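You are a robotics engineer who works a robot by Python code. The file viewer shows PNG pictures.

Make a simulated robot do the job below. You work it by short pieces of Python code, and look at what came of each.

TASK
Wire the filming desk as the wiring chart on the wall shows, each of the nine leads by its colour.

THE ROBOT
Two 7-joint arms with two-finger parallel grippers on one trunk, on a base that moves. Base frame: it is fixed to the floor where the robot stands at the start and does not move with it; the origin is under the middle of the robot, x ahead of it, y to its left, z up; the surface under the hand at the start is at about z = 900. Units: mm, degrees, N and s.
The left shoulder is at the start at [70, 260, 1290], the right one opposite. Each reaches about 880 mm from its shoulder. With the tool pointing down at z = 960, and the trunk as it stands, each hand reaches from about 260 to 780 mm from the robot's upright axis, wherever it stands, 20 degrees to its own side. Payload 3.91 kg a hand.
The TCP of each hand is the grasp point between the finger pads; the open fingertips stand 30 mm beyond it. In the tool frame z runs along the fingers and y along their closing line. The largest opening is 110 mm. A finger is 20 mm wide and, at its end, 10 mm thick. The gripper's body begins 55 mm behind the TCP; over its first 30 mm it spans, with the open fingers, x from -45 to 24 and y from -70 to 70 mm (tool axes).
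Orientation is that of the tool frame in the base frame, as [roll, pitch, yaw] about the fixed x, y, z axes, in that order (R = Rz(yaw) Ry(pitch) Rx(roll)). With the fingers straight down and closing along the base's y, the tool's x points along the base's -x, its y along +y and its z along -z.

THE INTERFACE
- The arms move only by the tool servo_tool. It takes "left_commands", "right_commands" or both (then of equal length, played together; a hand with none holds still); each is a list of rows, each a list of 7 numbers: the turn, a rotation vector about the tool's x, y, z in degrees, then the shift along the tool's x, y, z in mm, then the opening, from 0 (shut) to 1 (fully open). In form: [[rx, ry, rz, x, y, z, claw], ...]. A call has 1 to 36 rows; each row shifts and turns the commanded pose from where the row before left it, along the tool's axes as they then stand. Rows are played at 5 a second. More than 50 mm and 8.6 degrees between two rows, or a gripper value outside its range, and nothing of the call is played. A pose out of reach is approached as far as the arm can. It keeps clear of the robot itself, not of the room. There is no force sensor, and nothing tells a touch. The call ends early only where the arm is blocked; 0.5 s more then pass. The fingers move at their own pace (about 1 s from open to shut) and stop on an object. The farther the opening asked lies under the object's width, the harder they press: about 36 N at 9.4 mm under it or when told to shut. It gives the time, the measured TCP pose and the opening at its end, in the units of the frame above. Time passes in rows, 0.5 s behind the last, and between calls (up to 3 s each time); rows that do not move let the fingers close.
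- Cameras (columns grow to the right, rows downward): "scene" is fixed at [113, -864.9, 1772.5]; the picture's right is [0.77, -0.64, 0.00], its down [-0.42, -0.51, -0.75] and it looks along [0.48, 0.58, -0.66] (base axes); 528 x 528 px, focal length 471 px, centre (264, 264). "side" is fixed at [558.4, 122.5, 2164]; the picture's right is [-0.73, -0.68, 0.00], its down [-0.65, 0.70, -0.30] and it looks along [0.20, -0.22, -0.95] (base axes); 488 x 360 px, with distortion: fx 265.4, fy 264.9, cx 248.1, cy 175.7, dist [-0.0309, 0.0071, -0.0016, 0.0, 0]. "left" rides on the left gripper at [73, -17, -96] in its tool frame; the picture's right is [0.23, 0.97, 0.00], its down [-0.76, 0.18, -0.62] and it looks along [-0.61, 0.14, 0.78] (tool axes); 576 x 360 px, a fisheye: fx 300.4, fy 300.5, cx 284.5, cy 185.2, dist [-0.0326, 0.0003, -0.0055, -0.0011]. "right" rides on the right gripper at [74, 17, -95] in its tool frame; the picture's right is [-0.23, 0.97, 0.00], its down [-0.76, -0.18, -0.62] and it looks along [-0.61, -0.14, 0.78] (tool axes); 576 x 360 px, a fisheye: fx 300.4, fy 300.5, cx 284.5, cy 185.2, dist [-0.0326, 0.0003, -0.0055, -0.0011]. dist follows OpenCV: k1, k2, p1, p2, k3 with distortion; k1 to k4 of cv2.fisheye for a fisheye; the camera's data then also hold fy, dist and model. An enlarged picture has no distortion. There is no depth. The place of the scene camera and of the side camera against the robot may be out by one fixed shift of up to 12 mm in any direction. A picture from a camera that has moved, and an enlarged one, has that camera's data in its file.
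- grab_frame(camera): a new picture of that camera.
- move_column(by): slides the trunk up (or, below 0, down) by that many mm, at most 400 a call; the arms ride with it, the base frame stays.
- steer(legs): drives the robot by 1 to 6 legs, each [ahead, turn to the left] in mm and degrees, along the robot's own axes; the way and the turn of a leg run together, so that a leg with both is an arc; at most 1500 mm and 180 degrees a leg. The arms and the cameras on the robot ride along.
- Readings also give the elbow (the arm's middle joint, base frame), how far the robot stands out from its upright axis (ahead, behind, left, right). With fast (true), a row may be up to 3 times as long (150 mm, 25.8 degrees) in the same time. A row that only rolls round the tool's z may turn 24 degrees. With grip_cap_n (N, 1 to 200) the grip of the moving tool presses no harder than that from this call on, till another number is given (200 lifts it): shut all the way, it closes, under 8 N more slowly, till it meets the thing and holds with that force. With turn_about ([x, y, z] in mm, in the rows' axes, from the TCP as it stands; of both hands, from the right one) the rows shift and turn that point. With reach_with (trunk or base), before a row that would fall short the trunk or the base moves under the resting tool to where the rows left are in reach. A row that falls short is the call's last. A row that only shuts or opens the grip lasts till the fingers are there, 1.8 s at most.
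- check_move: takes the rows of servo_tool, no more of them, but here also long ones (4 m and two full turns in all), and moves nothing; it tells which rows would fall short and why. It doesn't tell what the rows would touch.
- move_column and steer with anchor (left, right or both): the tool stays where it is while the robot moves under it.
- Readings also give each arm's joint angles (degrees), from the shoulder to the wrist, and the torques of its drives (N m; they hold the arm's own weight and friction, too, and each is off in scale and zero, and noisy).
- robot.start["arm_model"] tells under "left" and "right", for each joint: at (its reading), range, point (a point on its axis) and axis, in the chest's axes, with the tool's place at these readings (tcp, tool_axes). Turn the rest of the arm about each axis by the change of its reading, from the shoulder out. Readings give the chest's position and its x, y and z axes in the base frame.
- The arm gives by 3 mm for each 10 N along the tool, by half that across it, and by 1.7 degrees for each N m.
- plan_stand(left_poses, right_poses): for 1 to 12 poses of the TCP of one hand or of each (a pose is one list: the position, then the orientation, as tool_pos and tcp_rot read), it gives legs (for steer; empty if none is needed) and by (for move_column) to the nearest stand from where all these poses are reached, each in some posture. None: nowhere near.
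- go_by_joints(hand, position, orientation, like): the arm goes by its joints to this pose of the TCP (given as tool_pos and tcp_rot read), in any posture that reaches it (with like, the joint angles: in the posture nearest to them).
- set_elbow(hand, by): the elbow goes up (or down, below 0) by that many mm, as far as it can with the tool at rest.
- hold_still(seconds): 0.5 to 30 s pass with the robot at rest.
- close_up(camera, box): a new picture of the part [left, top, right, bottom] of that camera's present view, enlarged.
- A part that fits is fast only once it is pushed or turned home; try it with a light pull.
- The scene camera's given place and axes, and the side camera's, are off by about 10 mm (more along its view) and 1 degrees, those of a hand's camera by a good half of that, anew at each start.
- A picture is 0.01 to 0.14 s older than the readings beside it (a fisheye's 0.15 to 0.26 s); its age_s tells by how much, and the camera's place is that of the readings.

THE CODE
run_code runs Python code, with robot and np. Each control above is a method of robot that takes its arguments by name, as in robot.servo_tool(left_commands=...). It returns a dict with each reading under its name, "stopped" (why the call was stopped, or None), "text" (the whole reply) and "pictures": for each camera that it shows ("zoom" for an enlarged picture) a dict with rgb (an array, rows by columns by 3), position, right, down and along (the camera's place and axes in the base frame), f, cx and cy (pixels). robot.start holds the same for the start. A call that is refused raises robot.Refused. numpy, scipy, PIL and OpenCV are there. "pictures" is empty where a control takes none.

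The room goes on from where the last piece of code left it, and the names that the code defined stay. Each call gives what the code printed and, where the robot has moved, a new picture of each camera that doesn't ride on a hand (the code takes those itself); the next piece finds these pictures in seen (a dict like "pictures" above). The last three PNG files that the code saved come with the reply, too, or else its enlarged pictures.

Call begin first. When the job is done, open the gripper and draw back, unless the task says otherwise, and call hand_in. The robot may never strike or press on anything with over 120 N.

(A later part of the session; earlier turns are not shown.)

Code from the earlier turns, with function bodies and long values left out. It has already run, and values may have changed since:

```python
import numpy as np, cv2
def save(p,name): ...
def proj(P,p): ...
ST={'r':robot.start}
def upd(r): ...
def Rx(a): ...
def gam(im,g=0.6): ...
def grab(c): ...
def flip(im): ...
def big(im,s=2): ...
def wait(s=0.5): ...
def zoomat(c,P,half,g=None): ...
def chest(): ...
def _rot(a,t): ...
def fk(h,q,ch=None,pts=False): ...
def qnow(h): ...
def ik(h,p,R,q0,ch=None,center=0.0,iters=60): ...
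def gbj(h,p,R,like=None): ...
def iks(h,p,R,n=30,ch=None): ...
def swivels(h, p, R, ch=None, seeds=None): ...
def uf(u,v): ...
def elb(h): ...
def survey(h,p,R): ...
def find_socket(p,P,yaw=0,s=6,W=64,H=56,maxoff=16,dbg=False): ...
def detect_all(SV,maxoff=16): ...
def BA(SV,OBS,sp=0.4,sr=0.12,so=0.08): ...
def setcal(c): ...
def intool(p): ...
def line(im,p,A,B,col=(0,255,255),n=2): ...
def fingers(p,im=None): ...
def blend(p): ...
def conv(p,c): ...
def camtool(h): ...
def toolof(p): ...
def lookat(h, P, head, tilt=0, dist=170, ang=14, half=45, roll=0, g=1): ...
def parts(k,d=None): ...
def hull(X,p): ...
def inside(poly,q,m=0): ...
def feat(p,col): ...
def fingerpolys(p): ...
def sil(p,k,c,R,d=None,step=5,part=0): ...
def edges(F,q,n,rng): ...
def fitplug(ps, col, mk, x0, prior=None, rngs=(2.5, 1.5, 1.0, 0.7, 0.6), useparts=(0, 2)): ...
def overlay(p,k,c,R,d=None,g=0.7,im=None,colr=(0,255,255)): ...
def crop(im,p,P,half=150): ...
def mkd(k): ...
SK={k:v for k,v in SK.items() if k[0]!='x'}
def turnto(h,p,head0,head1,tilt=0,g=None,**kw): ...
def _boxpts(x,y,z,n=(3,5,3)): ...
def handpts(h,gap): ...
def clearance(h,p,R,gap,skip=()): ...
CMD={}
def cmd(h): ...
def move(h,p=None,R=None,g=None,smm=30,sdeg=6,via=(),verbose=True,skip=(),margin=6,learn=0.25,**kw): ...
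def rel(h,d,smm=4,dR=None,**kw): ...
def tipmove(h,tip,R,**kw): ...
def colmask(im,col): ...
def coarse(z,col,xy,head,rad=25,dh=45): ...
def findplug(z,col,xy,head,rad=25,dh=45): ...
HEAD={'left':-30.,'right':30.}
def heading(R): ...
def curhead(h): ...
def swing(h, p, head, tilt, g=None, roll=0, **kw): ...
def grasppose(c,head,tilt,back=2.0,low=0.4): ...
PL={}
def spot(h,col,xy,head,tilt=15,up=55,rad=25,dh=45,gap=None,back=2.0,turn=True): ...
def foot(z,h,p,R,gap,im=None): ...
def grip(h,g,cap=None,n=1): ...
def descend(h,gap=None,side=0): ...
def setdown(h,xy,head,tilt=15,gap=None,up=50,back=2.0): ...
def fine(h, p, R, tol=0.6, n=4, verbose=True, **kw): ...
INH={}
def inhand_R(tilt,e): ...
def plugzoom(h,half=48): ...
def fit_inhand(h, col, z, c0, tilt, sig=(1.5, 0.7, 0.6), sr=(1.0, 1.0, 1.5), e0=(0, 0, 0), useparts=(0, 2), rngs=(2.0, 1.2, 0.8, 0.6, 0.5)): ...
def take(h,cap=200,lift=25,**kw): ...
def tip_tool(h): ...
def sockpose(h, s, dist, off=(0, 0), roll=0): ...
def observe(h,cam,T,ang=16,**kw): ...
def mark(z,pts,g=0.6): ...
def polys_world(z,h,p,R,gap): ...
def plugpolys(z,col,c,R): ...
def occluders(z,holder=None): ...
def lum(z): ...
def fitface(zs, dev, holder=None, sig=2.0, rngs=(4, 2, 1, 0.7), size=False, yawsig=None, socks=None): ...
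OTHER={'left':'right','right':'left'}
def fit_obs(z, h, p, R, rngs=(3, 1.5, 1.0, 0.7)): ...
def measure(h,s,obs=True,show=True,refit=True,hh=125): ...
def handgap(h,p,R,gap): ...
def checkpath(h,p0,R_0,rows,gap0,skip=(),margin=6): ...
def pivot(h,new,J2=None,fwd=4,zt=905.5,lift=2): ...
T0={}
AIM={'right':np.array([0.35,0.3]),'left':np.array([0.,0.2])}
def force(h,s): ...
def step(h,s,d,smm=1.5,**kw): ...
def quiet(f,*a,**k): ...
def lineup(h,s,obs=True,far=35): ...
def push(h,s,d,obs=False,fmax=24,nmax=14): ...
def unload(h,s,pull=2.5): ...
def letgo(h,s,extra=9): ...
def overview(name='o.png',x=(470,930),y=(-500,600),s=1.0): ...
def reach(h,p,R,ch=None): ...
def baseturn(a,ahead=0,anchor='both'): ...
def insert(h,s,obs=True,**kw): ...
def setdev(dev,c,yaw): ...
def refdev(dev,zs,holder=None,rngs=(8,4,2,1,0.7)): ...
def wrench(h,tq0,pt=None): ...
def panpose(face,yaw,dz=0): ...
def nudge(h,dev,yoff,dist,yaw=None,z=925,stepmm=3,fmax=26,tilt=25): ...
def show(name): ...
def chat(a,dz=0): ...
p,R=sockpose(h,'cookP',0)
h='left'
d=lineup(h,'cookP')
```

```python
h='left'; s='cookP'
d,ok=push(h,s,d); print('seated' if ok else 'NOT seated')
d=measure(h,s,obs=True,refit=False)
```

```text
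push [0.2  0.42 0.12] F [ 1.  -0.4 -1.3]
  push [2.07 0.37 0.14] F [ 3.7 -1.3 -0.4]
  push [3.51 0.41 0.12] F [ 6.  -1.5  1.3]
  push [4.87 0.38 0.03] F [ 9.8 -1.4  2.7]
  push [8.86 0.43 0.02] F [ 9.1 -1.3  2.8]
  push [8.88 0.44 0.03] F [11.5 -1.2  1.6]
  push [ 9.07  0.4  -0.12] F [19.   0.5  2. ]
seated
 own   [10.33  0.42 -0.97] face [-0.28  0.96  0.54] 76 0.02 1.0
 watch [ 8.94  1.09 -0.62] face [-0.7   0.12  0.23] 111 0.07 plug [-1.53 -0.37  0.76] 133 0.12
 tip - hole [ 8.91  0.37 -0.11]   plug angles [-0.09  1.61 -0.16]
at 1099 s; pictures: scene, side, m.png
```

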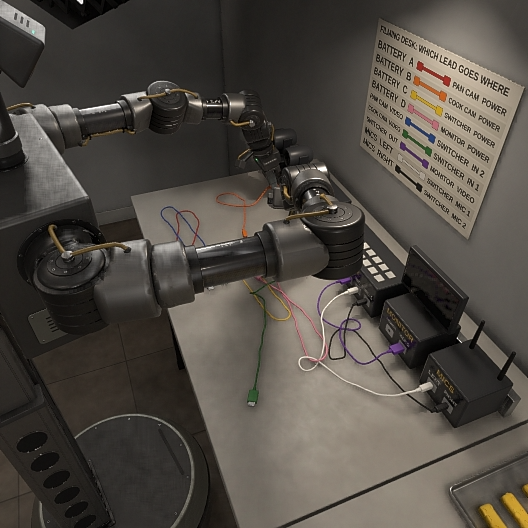

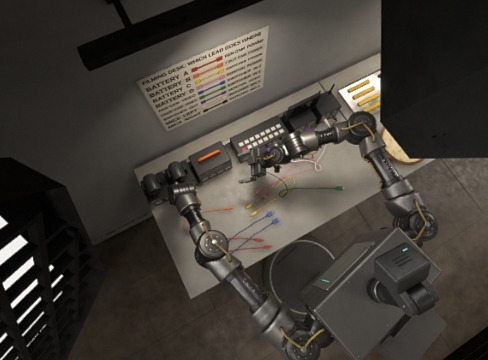

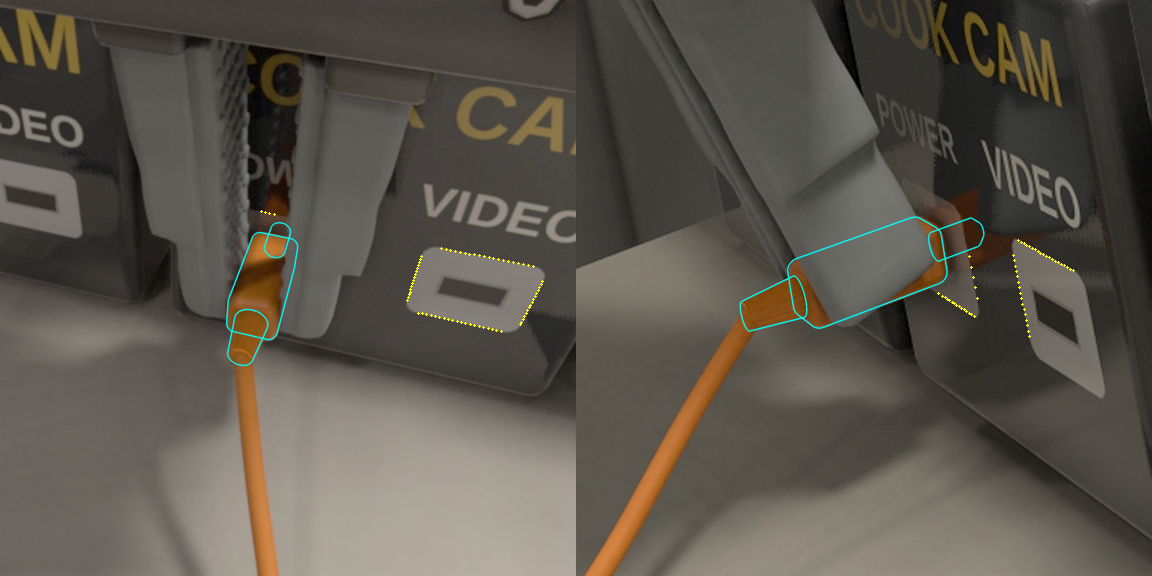

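```python
d2=unload(h,s)
if d2[0]>d[0]-0.7:
    letgo(h,s)
    z=zoomat('right',SK[s]+[-12,0,0],25); save(flip(gam(z,0.7)),'b.png')
    observe('right',np.array([760,-90,1090.]),SK['B'])
    swing(h,[780,340,1050],-30,15)
    baseturn(-7,anchor='both')
    im=spot(h,'orange',(725,262),-97); save(im,'a.png')
```

```text
pulled [8.29 0.45 0.16] F [-4.6 -2.3  1.9]
right gap 110.0 [ 824.08  124.52 1072.5 ]
right at [ 825.4    4.2 1069.5] err [-1.7  1.3  0.3] [ 0.  -0.   0.1] gap 110.0 q [94, 39, -103, 104, -34, -11, 101]
  elbow [ 668. -383. 1301.] head 62 tilt 46
left at [ 781.1  342.9 1049.8] err [ 1.1  2.9 -0.2] [ 0.3 -0.1 -0.2] gap 20.5 q [102, 27, -110, 80, -63, 10, 103]
base None [ 191.   -0. 1286.] heading 5.1 [array([0., 0., 0.]), array([-0.,  0.,  0.])] [ 524.  506. 1345.] [ 642. -374. 1301.] []
left at [723.1 256.6 988.7] err [-1.2 -0.2  1.7] [ 0.2 -0.2 -0.2] gap 49.7 q [99, 32, -115, 92, -58, 16, 50]
orange coarse [  1.19 723.   255.   -98.  ] fit [723.13 256.52 -99.16] 0.094 1.0
at 1113 s; pictures: scene, side, b.png, a.png
```

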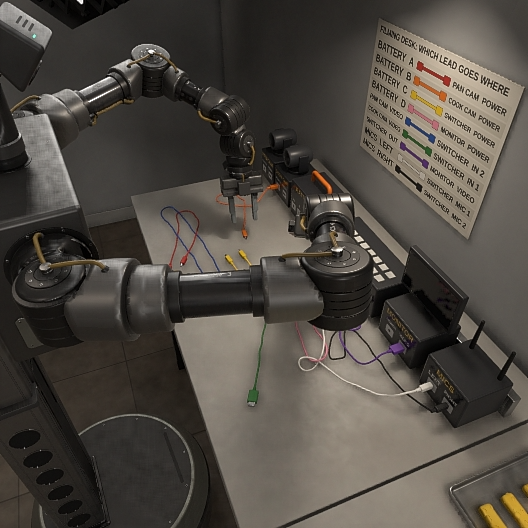

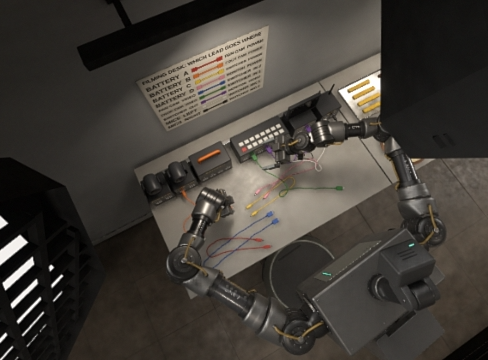

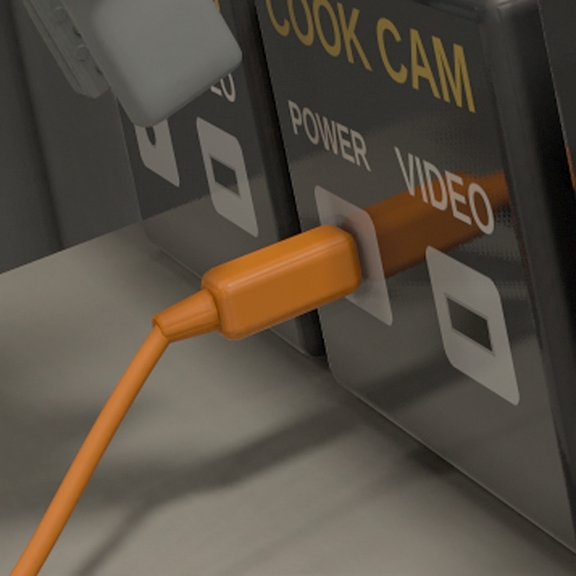

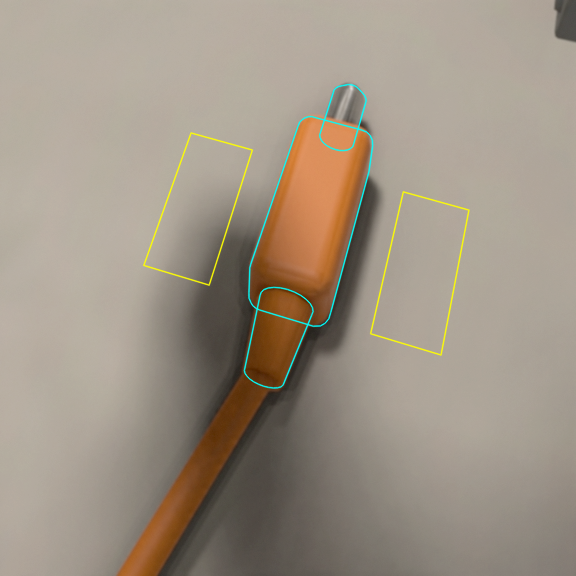

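```python
h='left'
im=take(h); save(im,'a.png')
swing(h,[740,230,1020],-70,15,smm=15)
swing(h,[800,250,1000],0,15,smm=15)
p,R=sockpose(h,'B',0); print(clearance(h,p+[10,0,0],R,11)[:4])
d=lineup(h,'B'); print(d,qnow(h),elb(h))
```

```text
left gap 23.8 [723.21 256.11 988.5 ]
left at [725.8 264.9 932.3] err [ 1.1 -1.3  0.3] [-0.1 -0.1  0.1] gap 23.8 q [92, 30, -118, 87, -53, 14, 44]
left gap 11.1 [724.71 266.74 931.9 ]
left gap 10.8 [725.   266.83 931.9 ]
left in hand [-0.63  0.16  0.07 -0.19 -0.31  0.13] c [-2.56  0.16 28.4 ] 0.098 0.99
left in hand [ 0.03 -0.02  0.07 -0.31 -0.53  0.24] c [-2.61  0.14 28.34] 0.068 1.0
left at [ 738.6  228.9 1020.6] err [-1.4 -1.1  0.6] [ 0.2 -0.  -0.2] gap 10.8 q [98, 31, -107, 96, -62, 8, 81]
left at [799.5 249.  999.4] err [-0.5 -1.  -0.6] [ 0.1 -0.   0. ] gap 10.8 q [91, 24, -101, 84, -71, -10, 144]
[(np.float64(5.357170465198067), 'finger', 'bat'), (np.float64(13.235705242271479), 'body', 'bat'), (np.float64(31.605046053800173), 'body', 'cook'), (np.float64(33.22006751704998), 'finger', 'desk')]
left in hand [-0.    0.04  0.01 -0.36 -0.67  0.25] c [-2.61  0.18 28.33] 0.065 1.0
 own   [-9.78  1.62 -0.56] face [ 1.02 -0.95 -0.12] 101 0.08 1.0
 watch [-10.47   2.11  -0.06] face [ 0.24  0.1  -1.61] 214 0.04 plug [-0.82 -0.55  0.43] 135 0.13
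 tip - hole [-10.64   1.56   0.14]   plug angles [-0.09 -0.13 -0.09]
  lined [-3.08 -1.18 -0.98]
  lined [-2.    0.75  0.52]
  lined [-1.31 -0.62  0.21]
  lined [-1.36  0.78  0.37]
[-1.36  0.78  0.37] [  87.6   15.8 -103.4   58.4  -65.7   -3.4  129.1] [ 601.  371. 1277.]
at 1132 s; pictures: scene, side, a.png, m.png
```

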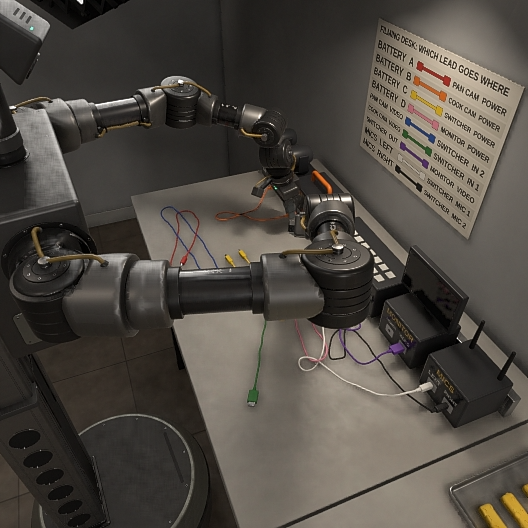

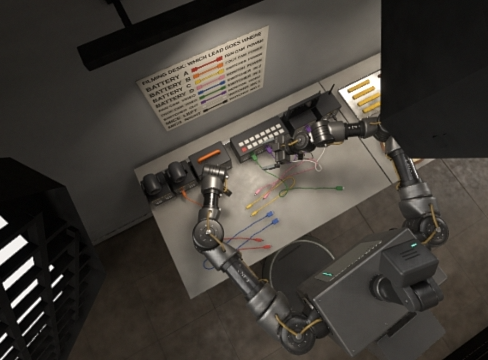

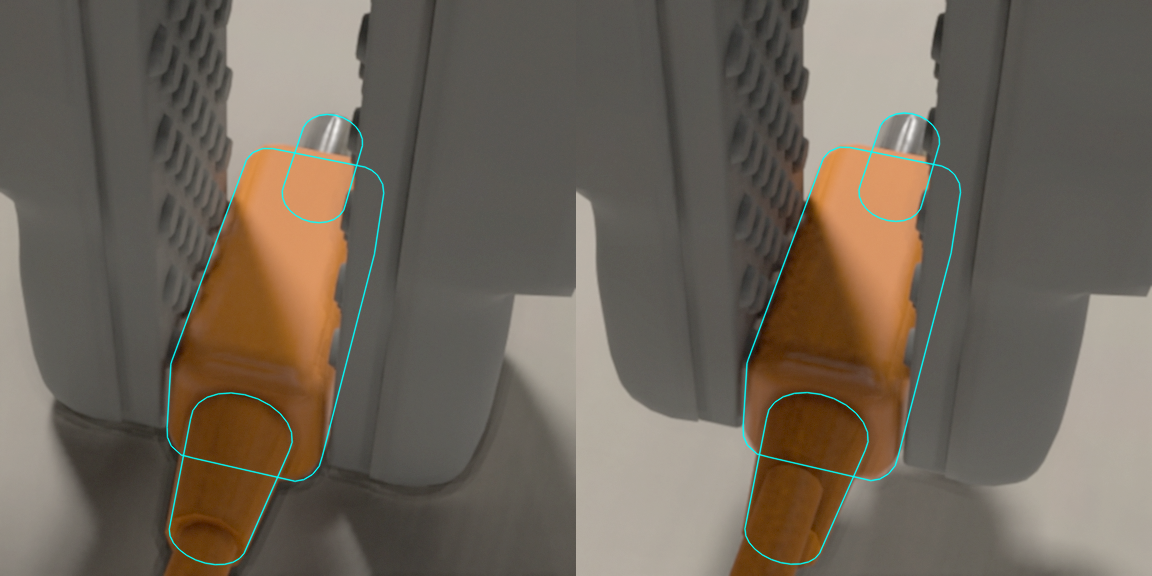

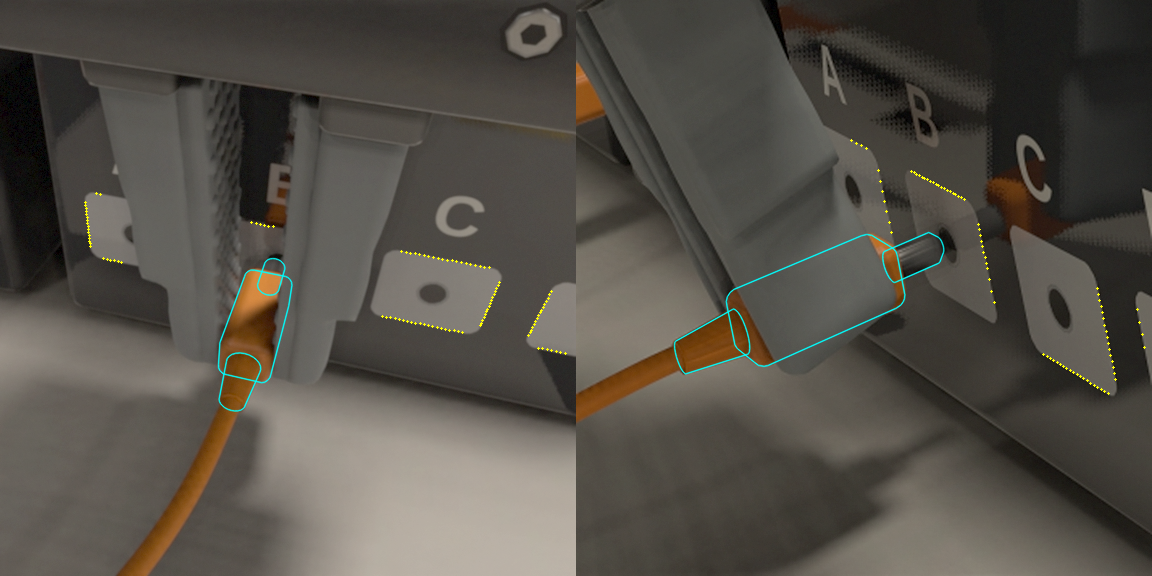

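```python
def finish(h,s,d):
    d,ok=push(h,s,d); print('seated' if ok else 'NOT seated')
    if not ok: measure(h,s,obs=True,refit=False); return False
    d2=unload(h,s)
    if d2[0]>d[0]-1.0:
        letgo(h,s); z=zoomat(OTHER[h],SK[s]+[-12,0,0],25); save(flip(gam(z,0.7)),'b.png'); return True
    print('came out?'); measure(h,s,obs=True,refit=False); return False
if finish('left','B',d):
    swing('left',[770,330,1100],-60,15)
    swing('right',[720,-380,1110],100,15)
    z=overview()
```

```text
push [0.63 0.08 0.15] F [ 1.2 -0.7 -1. ]
  push [2.87 0.03 0.08] F [4.3 0.2 1.1]
  push [4.33 0.09 0.07] F [ 8.2  0.9 -0.4]
  push [7.11 0.08 0.08] F [ 7.5 -0.5 -1.1]
  push [8.84 0.07 0.03] F [ 9.8  0.5 -0.4]
  push [8.87 0.08 0.  ] F [13.8  0.1  0.7]
seated
  pulled [8.86 0.07 0.1 ] F [-6.3  0.1 -0.5]
left at [ 769.6  330.3 1098.1] err [-0.4  0.3 -1.9] [-0.4  0.   0.3] gap 20.9 q [106, 38, -106, 86, -70, 17, 76]
right at [ 721.6 -378.2 1108.6] err [ 1.6  1.8 -1.4] [ 0.1 -0.1 -0.2] gap 110.0 q [121, 58, -123, 98, -73, 27, 35]
at 1152 s; pictures: scene, side, b.png, o.png
```

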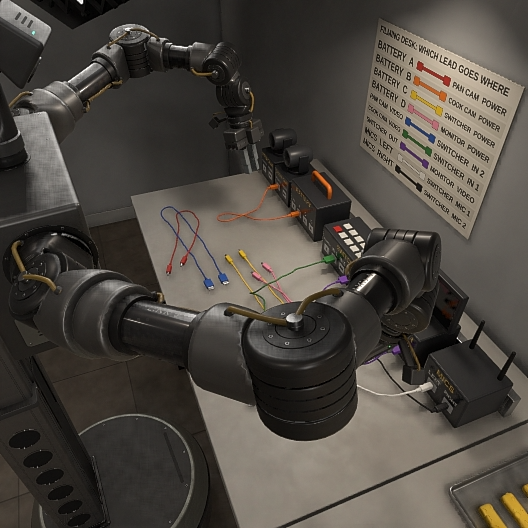

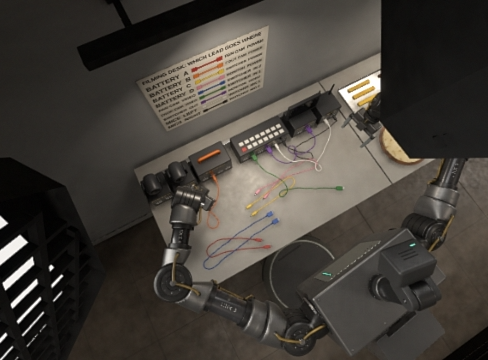

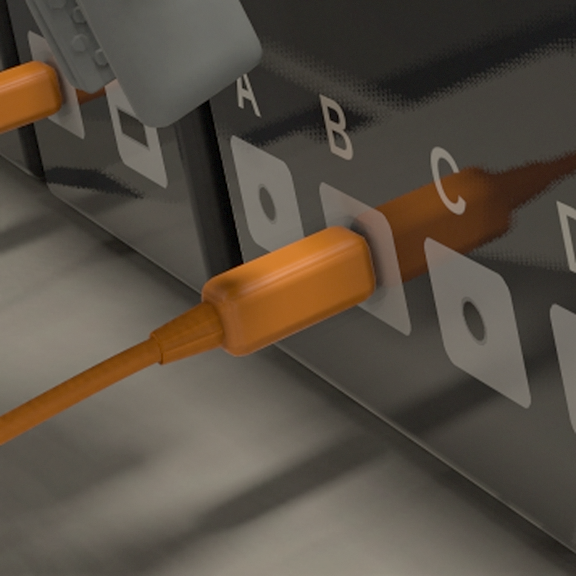

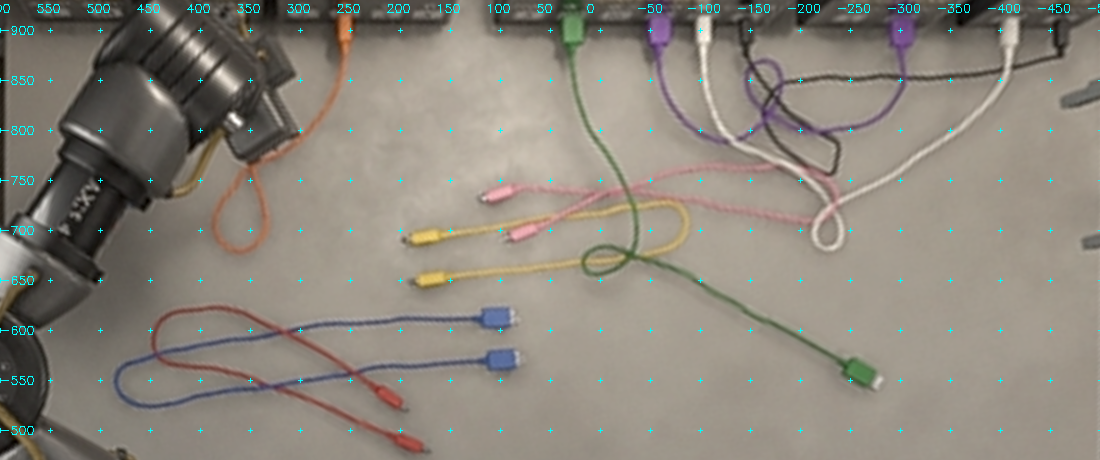

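```python
swing('right',[680,-348,1110],140,10,g=0.45)
swing('left',[720,250,1080],-90,15,g=0.45)
baseturn(-24,anchor=None)
p,R=grasppose([555,-262,905],-115,15); print(reach('left',p,R))
im=spot('left','green',(555,-262),-115); save(im,'a.png')
```

```text
right at [ 680.7 -347.  1111.4] err [0.7 1.  1.4] [-0.2  0.3  0.4] gap 49.6 q [125, 53, -127, 108, -75, 27, 6]
left at [ 719.6  247.2 1078.4] err [-0.4 -2.8 -1.6] [0.2 0.  0.2] gap 49.9 q [105, 33, -106, 97, -67, 19, 61]
base None [ 191.   -1. 1288.] heading -18.4 [array([  55., -232.,    0.]), array([-179., -166.,   -0.])] [ 704.  296. 1366.] [ 290. -609. 1414.] []
[(-140, 0, 110), (-125, 8, 100), (-110, 13, 90), (-95, 13, 83), (-80, 0, 77)]
left at [ 555.4 -264.7  987.8] err [2.6 2.  0.8] [-0.2 -0.   0.3] gap 49.9 q [92, -10, -102, 89, -62, 2, 94]
green coarse [   1.18  557.   -261.5  -120.  ] fit [ 556.94 -260.86 -119.93] 0.025 0.96
at 1160 s; pictures: scene, side, a.png
```

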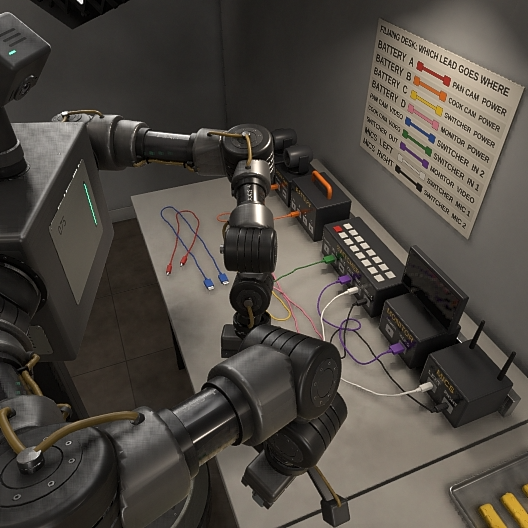

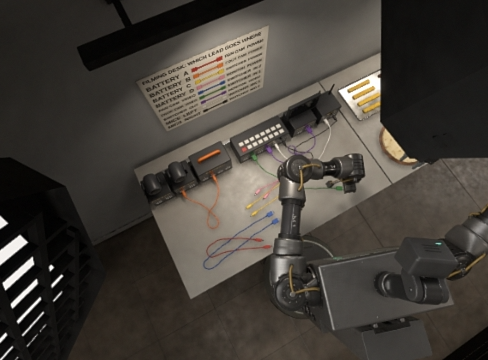

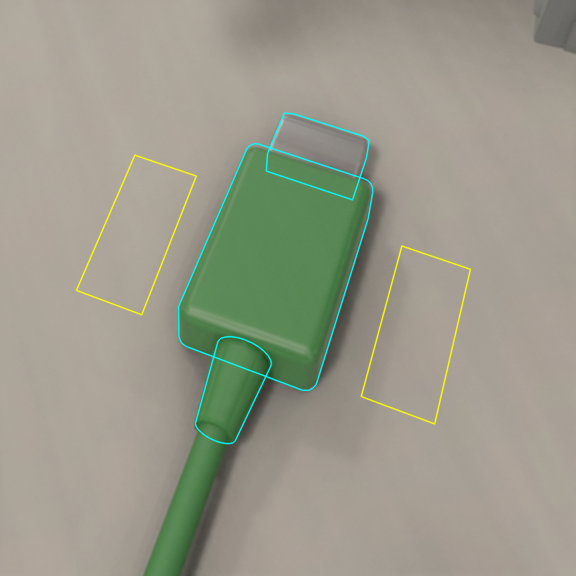

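```python
h='left'; PL[h]['tilt']=18
im=take(h); save(im,'a.png')
swing(h,[600,-200,1080],-110,18,smm=20)
swing(h,[660,-70,1190],-80,18,smm=20)
baseturn(18,anchor='left')
swing(h,[720,200,1210],-40,18,smm=20); print(elb(h))
zz=zoomat('scene',[720,100,1000],90); save(gam(zz,0.8),'b.png')
```

```text
left gap 31.9 [ 554.24 -264.72  988.3 ]
left at [ 562.  -251.1  931.8] err [-0.5 -0.  -0.2] [-0.4 -0.2 -0. ] gap 31.9 q [86, -7, -106, 88, -56, -2, 82]
left gap 19.6 [ 562.41 -251.33  931.7 ]
left gap 18.9 [ 562.44 -251.43  931.7 ]
left in hand [ 1.6   0.07  0.18 -0.02  0.34 -0.5 ] c [-3.78  0.07 29.71] 0.081 0.99
left in hand [ 0.05  0.01  0.01 -0.06  0.62 -0.86] c [-3.82  0.09 29.72] 0.048 1.0
left at [ 601.1 -199.5 1081.8] err [1.1 0.5 1.8] [0.  0.3 0. ] gap 18.9 q [100, 4, -96, 102, -65, 7, 99]
left at [ 659.6  -70.2 1188.5] err [-0.4 -0.2 -1.5] [ 0.3  0.1 -0.2] gap 18.9 q [115, 25, -92, 119, -71, 14, 128]
base None [ 191.   -0. 1289.] heading -0.1 [array([1., 2., 0.]), array([146., 123.,  -1.])] [ 608.  250. 1443.] [ 476. -547. 1413.] []
left at [ 718.7  200.4 1210.9] err [-1.3  0.4  0.9] [ 0.1 -0.2  0.1] gap 19.0 q [123, 37, -104, 112, -70, 16, 129]
[ 535.  463. 1456.]
at 1179 s; pictures: scene, side, a.png, b.png
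```

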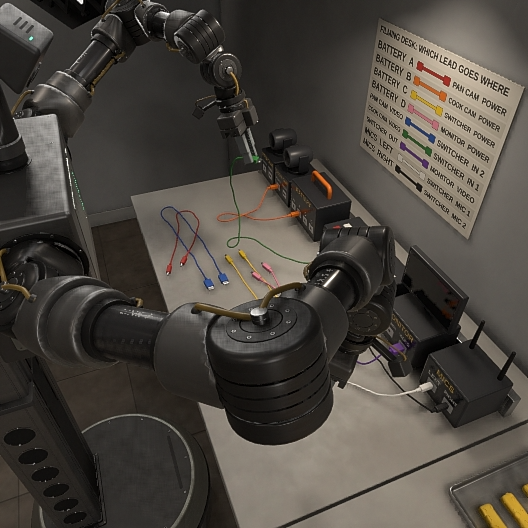

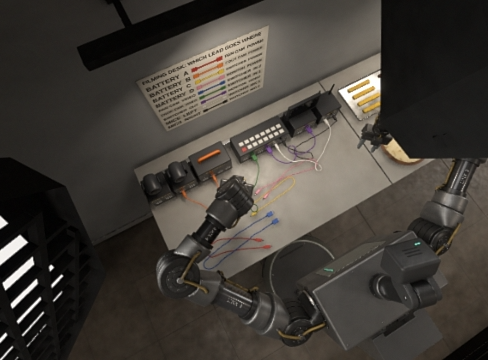

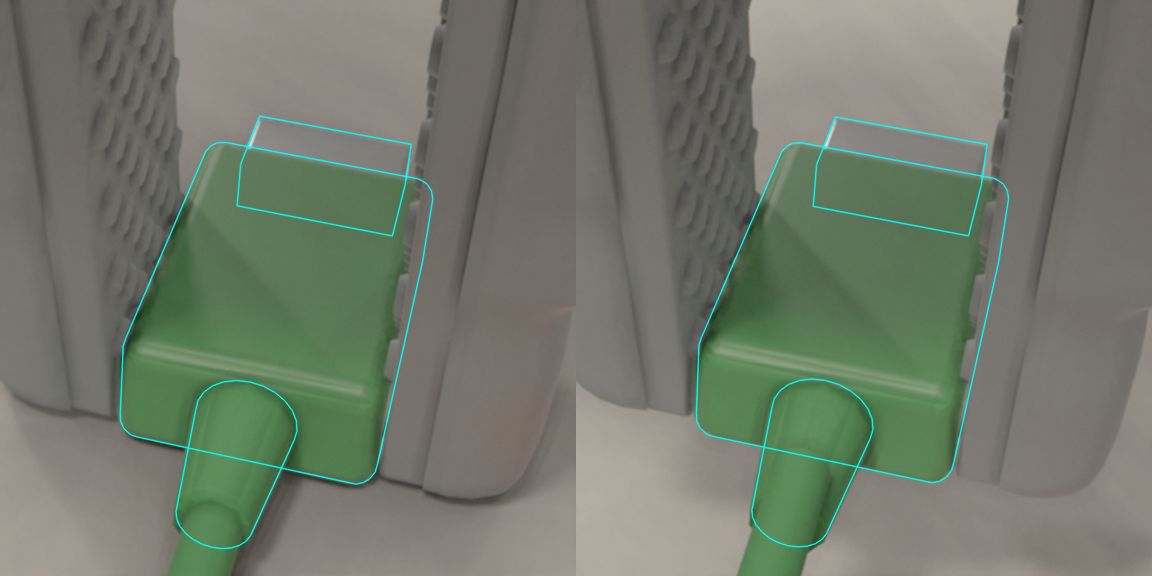

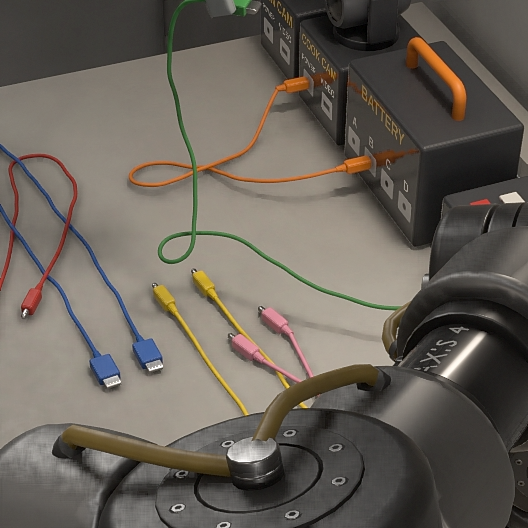

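```python
h='left'
baseturn(12,anchor='left')
swing(h,[760,400,1090],-10,18,smm=20); print(elb(h))
swing(h,[770,420,1010],0,18,smm=20); print(elb(h))
swing(h,[810,368,990],0,18,smm=15)
z=overview()
observe('right',np.array([760,20,1090.]),SK['cookV'])
p,R=sockpose(h,'cookV',0); print(clearance(h,p+[10,0,0],R,19)[:4])
d=lineup(h,'cookV'); print(d,qnow(h),elb(h))
```

```text
base None [ 192.   -0. 1291.] heading 12.1 [array([-1.,  2., -1.]), array([ 72., 104.,  -0.])] [ 497.  437. 1464.] [ 588. -474. 1413.] []
left at [ 758.9  400.8 1091. ] err [-1.1  0.8  1. ] [-0.1  0.1 -0.2] gap 19.0 q [108, 35, -112, 88, -64, 5, 122]
[ 471.  525. 1379.]
left at [ 769.   419.4 1011.2] err [-1.  -0.6  1.2] [ 0.  -0.1  0.1] gap 19.0 q [99, 34, -114, 84, -58, -1, 128]
[ 485.  522. 1330.]
left at [808.8 367.3 990.3] err [-1.2 -0.7  0.3] [-0.  -0.1 -0.1] gap 19.0 q [95, 24, -113, 73, -58, -1, 129]
right gap 109.6 [ 718.6  -286.07 1110.2 ]
right at [ 829.6  114.1 1070.4] err [2.5 1.2 1.2] [-0.1 -0.   0.1] gap 109.6 q [89, 23, -97, 92, -39, -15, 103]
  elbow [ 689. -283. 1286.] head 62 tilt 46
[(np.float64(6.925123072307073), 'finger', 'cook'), (np.float64(12.902315689247274), 'body', 'cookhead'), (np.float64(20.285394325348957), 'body', 'bat'), (np.float64(20.896549283504417), 'finger', 'bat')]
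left in hand [-0.01  0.01 -0.01 -0.12  0.59 -0.84] c [-3.81  0.09 29.72] 0.044 1.0
 own   [-5.33  1.04 -1.62] face [-1.48  0.09  1.28] 40 0.02 1.0
 watch [-7.5   2.39 -0.42] face [-1.09 -0.54 -0.77] 118 0.12 plug [-2.51 -1.3  -0.23] 152 0.07
 tip - hole [-8.01  0.71  0.22]   plug angles [ 0.02 -0.1  -0.16]
  lined [-3.01 -2.15 -0.31]
  lined [-2.23  2.    0.45]
  lined [-2.52 -2.66  0.23]
  lined [-2.66  1.81  0.51]
[-2.66  1.81  0.51] [  90.6   15.7 -114.5   54.1  -54.2    4.2  121.7] [ 556.  419. 1283.]
at 1200 s; pictures: scene, side, o.png, m.png
```

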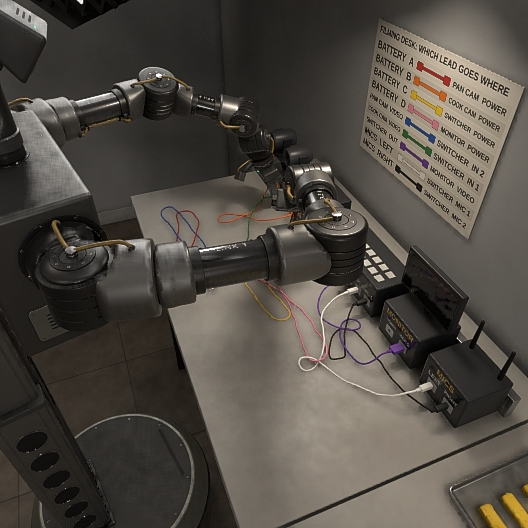

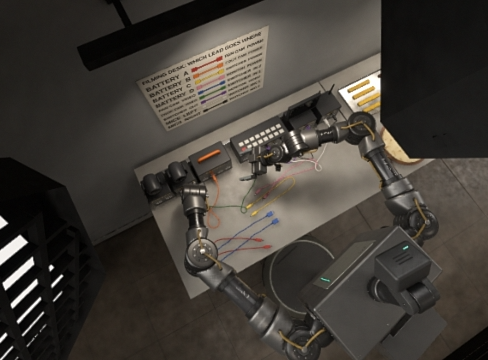

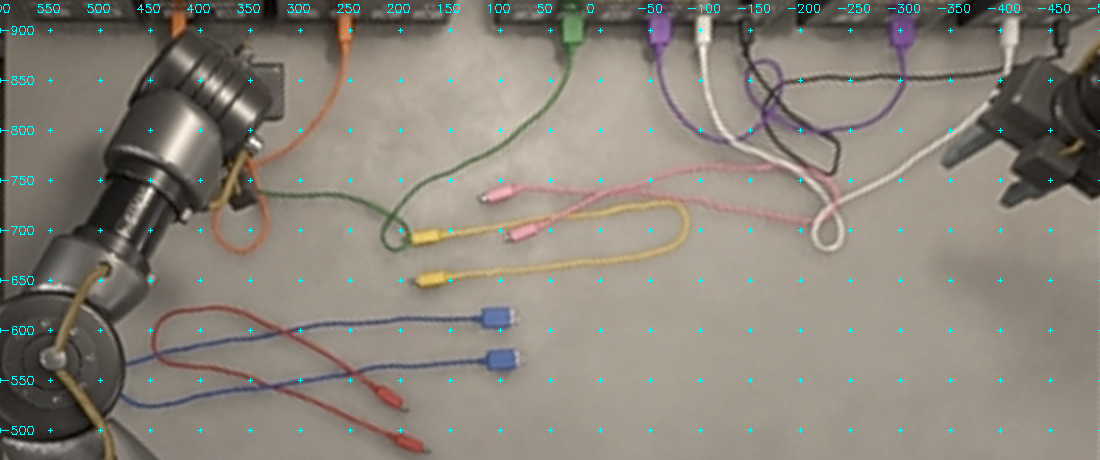

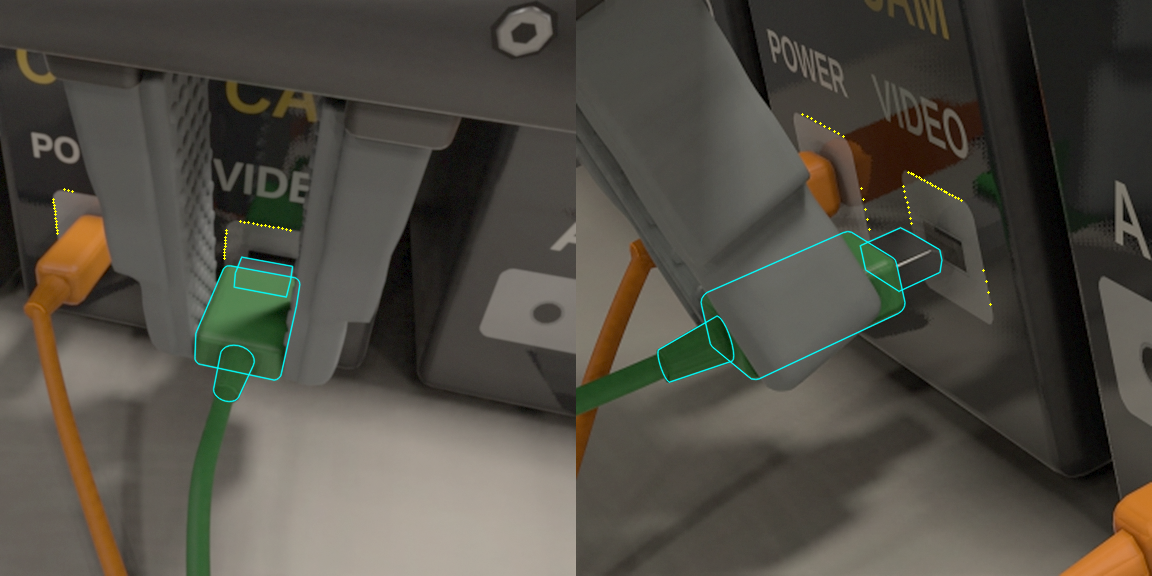

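```python
def fine(h,s,d,gain=0.4,n=7,tol=0.55,obs=True):
    for i in range(n):
        e=AIM[h]-d[1:]
        if -3.2<d[0]<-0.6 and np.abs(e).max()<tol: break
        step(h,s,[-2-d[0] if d[0]<-3 or d[0]>-0.8 else 0,gain*e[0],gain*e[1]]); d=quiet(measure,h,s,obs=obs,refit=False); print('  fine',d)
    T0[h]=np.array(ST['r'][h+'_joint torques']); return d
d=fine('left','cookV',d); d=measure('left','cookV')
```

```text
fine [-3.28 -0.26  0.4 ]
  fine [-1.74  0.23  0.07]
left in hand [-0.03  0.01 -0.02 -0.12  0.48 -0.82] c [-3.79  0.1  29.73] 0.046 1.0
 own   [-0.59  0.56 -0.87] face [-0.41  0.25 -0.48] 29 0.02 0.86
 watch [-1.31  1.21 -0.06] face [-1.13  0.04 -0.72] 92 0.07 plug [-0.9  -0.88 -0.33] 147 0.11
 tip - hole [-1.71  0.36  0.07]   plug angles [ 0.   -0.09 -0.16]
at 1203 s; pictures: scene, side, m.png
```

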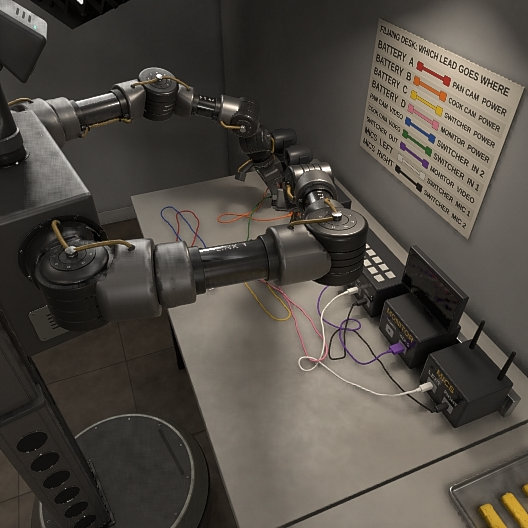

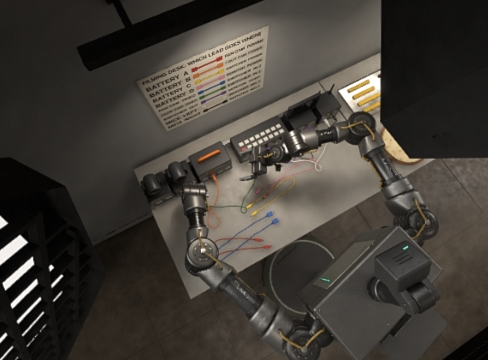

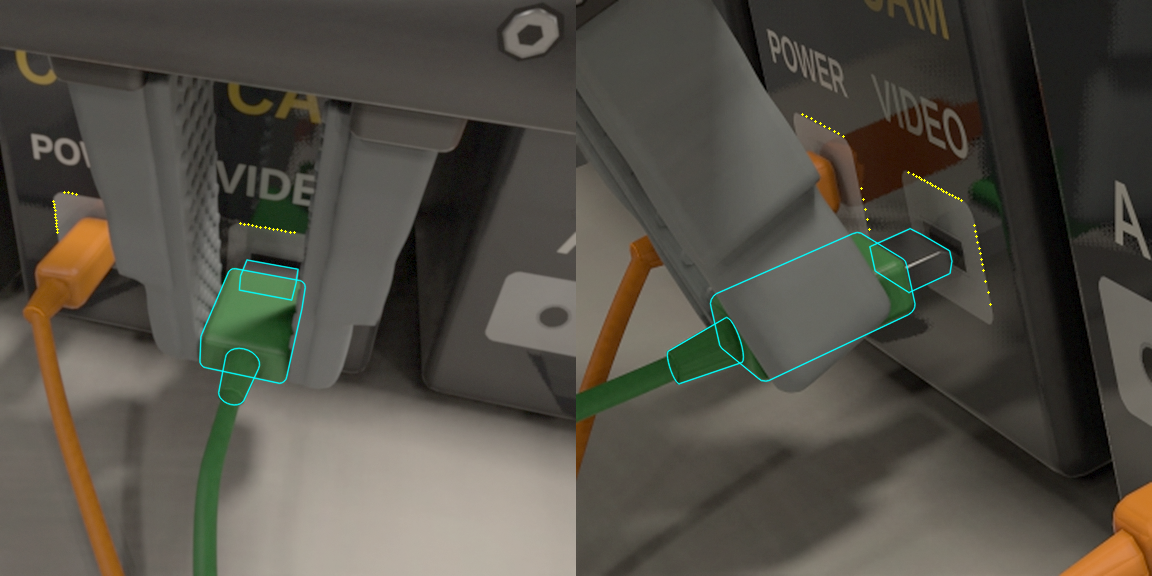

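```python
if finish('left','cookV',d):
    swing('right',[740,-250,1110],100,15)
    swing('left',[770,330,1100],-60,15)
    z=overview()
```

```text
push [ 1.58  2.46 -1.09] F [ 4.1 -0.2 -0.2]
  push [ 1.9   2.4  -1.29] F [ 8.4 -0.6 -0.4]
  push [ 1.97  2.3  -1.41] F [15.5 -0.6  0.2]
  push [ 0.55  1.2  -0.59] F [21.1  0.3 -3.5]
NOT seated
 own   [ 1.64  1.4  -1.67] face [-0.17  0.62  0.3 ] 31 0.02 0.87
 watch [ 0.51  2.23 -0.84] face [-1.4  -0.02 -1.07] 55 0.03 plug [-1.36 -0.9  -0.38] 142 0.1
 tip - hole [-0.12  0.75 -0.34]   plug angles [ 0.4   1.4  -0.13]
at 1208 s; pictures: scene, side, m.png
```

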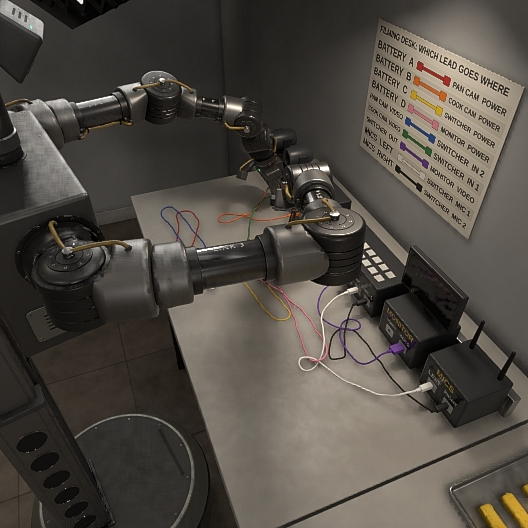

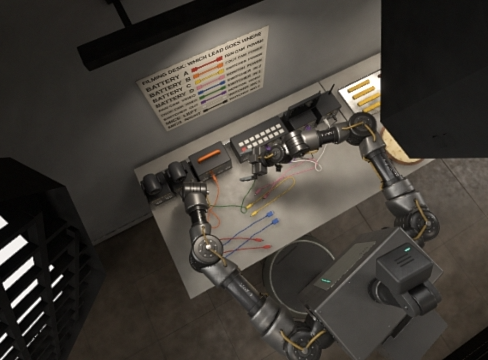

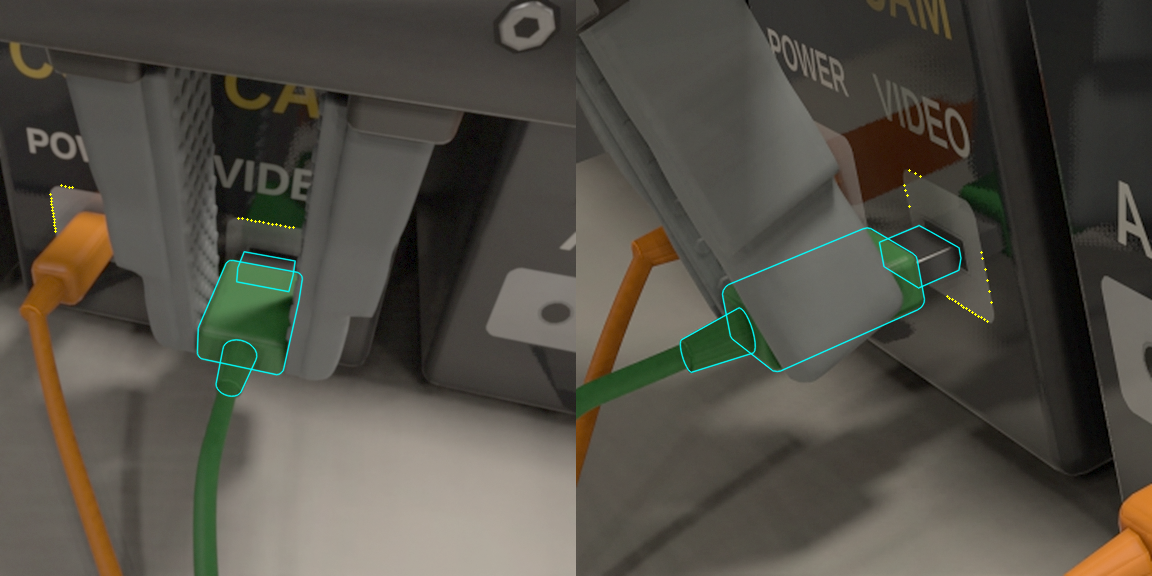

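```python
h='left'; s='cookV'
for i in range(3): print(step(h,s,[-4,0,0],smm=2).round(1))
d=measure(h,s)
```

```text
[15.9  0.4 -1.2]
[ 6.7 -0.9  0.7]
[-0.6 -0.2  0.3]
left in hand [-0.04  0.01 -0.04 -0.05  0.4  -0.82] c [-3.77  0.1  29.74] 0.045 1.0
 own   [ 0.46  0.86 -0.13] face [-0.4   0.56 -0.12] 30 0.02 0.87
 watch [-0.73  1.73  0.77] face [ 0.07 -0.33 -0.78] 90 0.06 plug [-1.43 -0.98 -0.34] 147 0.08
 tip - hole [-1.35  0.27  1.22]   plug angles [ 0.12 -0.1  -0.21]
at 1211 s; pictures: scene, side, m.png
```

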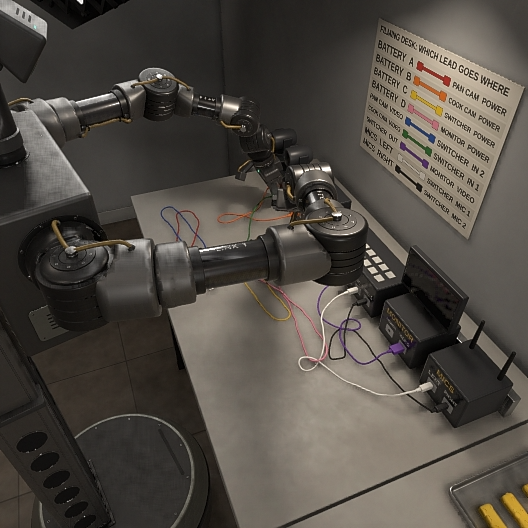

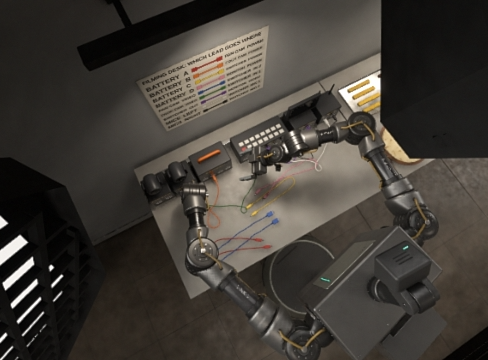

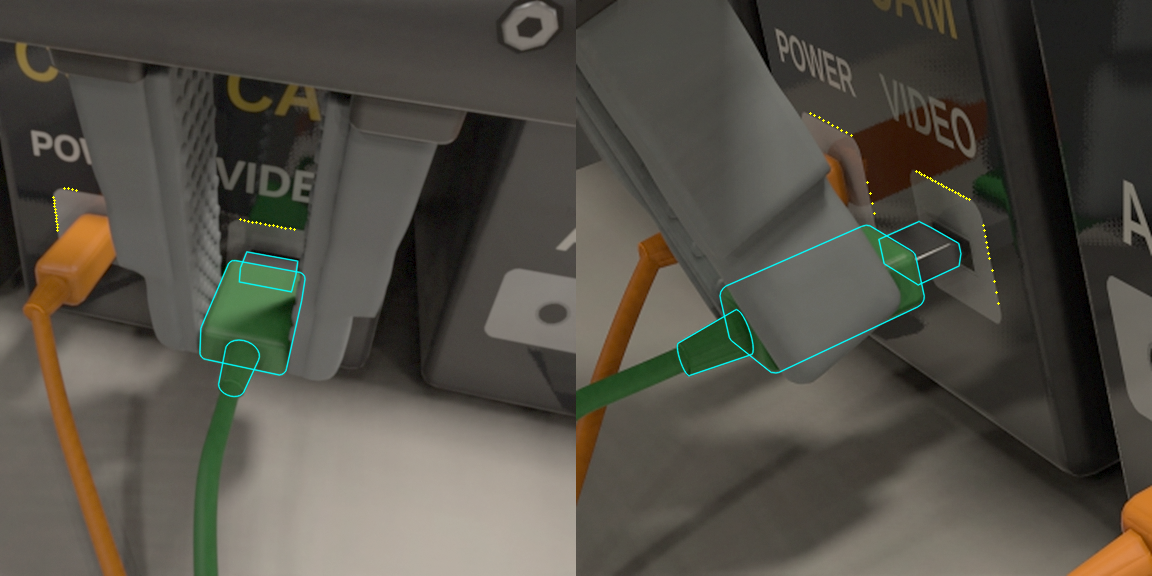

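```python
step(h,s,[-9,0,0],smm=3)
d=measure(h,s)
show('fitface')
g=grab(h); zh=zoomat(h,SK[s],45,g); p,R=toolof(zh); I=INH[h]
im=gam(zh,0.6).copy()
hole=np.array([[0,a*7.2,b*2.55] for a,b in((1,1),(1,-1),(-1,-1),(-1,1))])+SK[s]
cv2.polylines(im,[np.round(proj(hole,zh)*16).astype(np.int32)],True,(255,255,0),1,cv2.LINE_AA,4)
save(flip(overlay(zh,'V',p+R@I['c'],R@I['R'],im=im)),'a.png'); print(p+R@tip_tool(h)-SK[s])
```

```text
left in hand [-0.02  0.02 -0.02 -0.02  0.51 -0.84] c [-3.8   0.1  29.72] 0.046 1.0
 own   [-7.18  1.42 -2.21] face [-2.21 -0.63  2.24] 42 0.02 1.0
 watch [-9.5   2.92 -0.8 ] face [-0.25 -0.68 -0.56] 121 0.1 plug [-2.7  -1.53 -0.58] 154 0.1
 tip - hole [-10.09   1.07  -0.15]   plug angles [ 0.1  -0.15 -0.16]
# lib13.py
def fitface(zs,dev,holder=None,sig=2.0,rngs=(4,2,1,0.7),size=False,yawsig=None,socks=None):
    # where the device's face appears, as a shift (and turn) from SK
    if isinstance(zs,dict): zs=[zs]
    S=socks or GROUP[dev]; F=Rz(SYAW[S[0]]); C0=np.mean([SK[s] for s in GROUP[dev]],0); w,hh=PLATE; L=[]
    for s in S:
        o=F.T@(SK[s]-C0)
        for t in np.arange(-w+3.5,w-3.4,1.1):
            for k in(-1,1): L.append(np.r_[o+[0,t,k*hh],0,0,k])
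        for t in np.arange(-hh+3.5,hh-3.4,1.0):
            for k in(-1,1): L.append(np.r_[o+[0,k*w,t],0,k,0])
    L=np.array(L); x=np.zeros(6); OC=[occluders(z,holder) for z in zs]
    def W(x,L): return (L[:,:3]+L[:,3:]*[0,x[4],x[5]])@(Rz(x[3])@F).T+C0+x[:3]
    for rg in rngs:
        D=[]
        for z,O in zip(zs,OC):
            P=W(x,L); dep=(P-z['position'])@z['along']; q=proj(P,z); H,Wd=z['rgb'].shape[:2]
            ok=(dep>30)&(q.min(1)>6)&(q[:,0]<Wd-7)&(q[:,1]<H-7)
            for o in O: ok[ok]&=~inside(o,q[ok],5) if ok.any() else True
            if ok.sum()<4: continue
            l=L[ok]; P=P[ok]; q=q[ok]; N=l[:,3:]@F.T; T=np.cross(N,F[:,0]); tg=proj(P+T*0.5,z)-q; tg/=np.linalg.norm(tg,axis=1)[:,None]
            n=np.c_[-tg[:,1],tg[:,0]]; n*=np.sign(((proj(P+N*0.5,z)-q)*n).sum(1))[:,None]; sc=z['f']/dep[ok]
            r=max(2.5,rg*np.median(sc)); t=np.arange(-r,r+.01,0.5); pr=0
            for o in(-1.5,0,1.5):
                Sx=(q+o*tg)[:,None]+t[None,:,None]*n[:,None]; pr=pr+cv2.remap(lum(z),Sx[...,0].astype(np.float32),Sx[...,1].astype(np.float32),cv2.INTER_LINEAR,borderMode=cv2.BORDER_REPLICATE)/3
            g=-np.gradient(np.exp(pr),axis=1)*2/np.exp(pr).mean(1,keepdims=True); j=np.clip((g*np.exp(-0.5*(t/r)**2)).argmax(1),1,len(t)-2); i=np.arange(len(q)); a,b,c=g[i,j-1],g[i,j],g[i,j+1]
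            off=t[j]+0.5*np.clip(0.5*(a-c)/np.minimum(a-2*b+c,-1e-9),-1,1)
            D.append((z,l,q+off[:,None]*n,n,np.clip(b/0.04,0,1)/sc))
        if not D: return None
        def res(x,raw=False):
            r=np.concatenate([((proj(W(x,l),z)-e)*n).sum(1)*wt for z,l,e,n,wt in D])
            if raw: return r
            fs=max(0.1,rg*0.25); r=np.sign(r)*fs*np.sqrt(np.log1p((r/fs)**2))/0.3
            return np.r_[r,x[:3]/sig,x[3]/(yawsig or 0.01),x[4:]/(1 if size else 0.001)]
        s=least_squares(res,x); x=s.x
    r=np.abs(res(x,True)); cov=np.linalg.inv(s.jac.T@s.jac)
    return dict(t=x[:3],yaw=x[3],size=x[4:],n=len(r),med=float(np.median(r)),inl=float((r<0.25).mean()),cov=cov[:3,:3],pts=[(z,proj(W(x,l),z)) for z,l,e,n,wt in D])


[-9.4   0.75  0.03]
at 1213 s; pictures: scene, side, m.png, a.png
```

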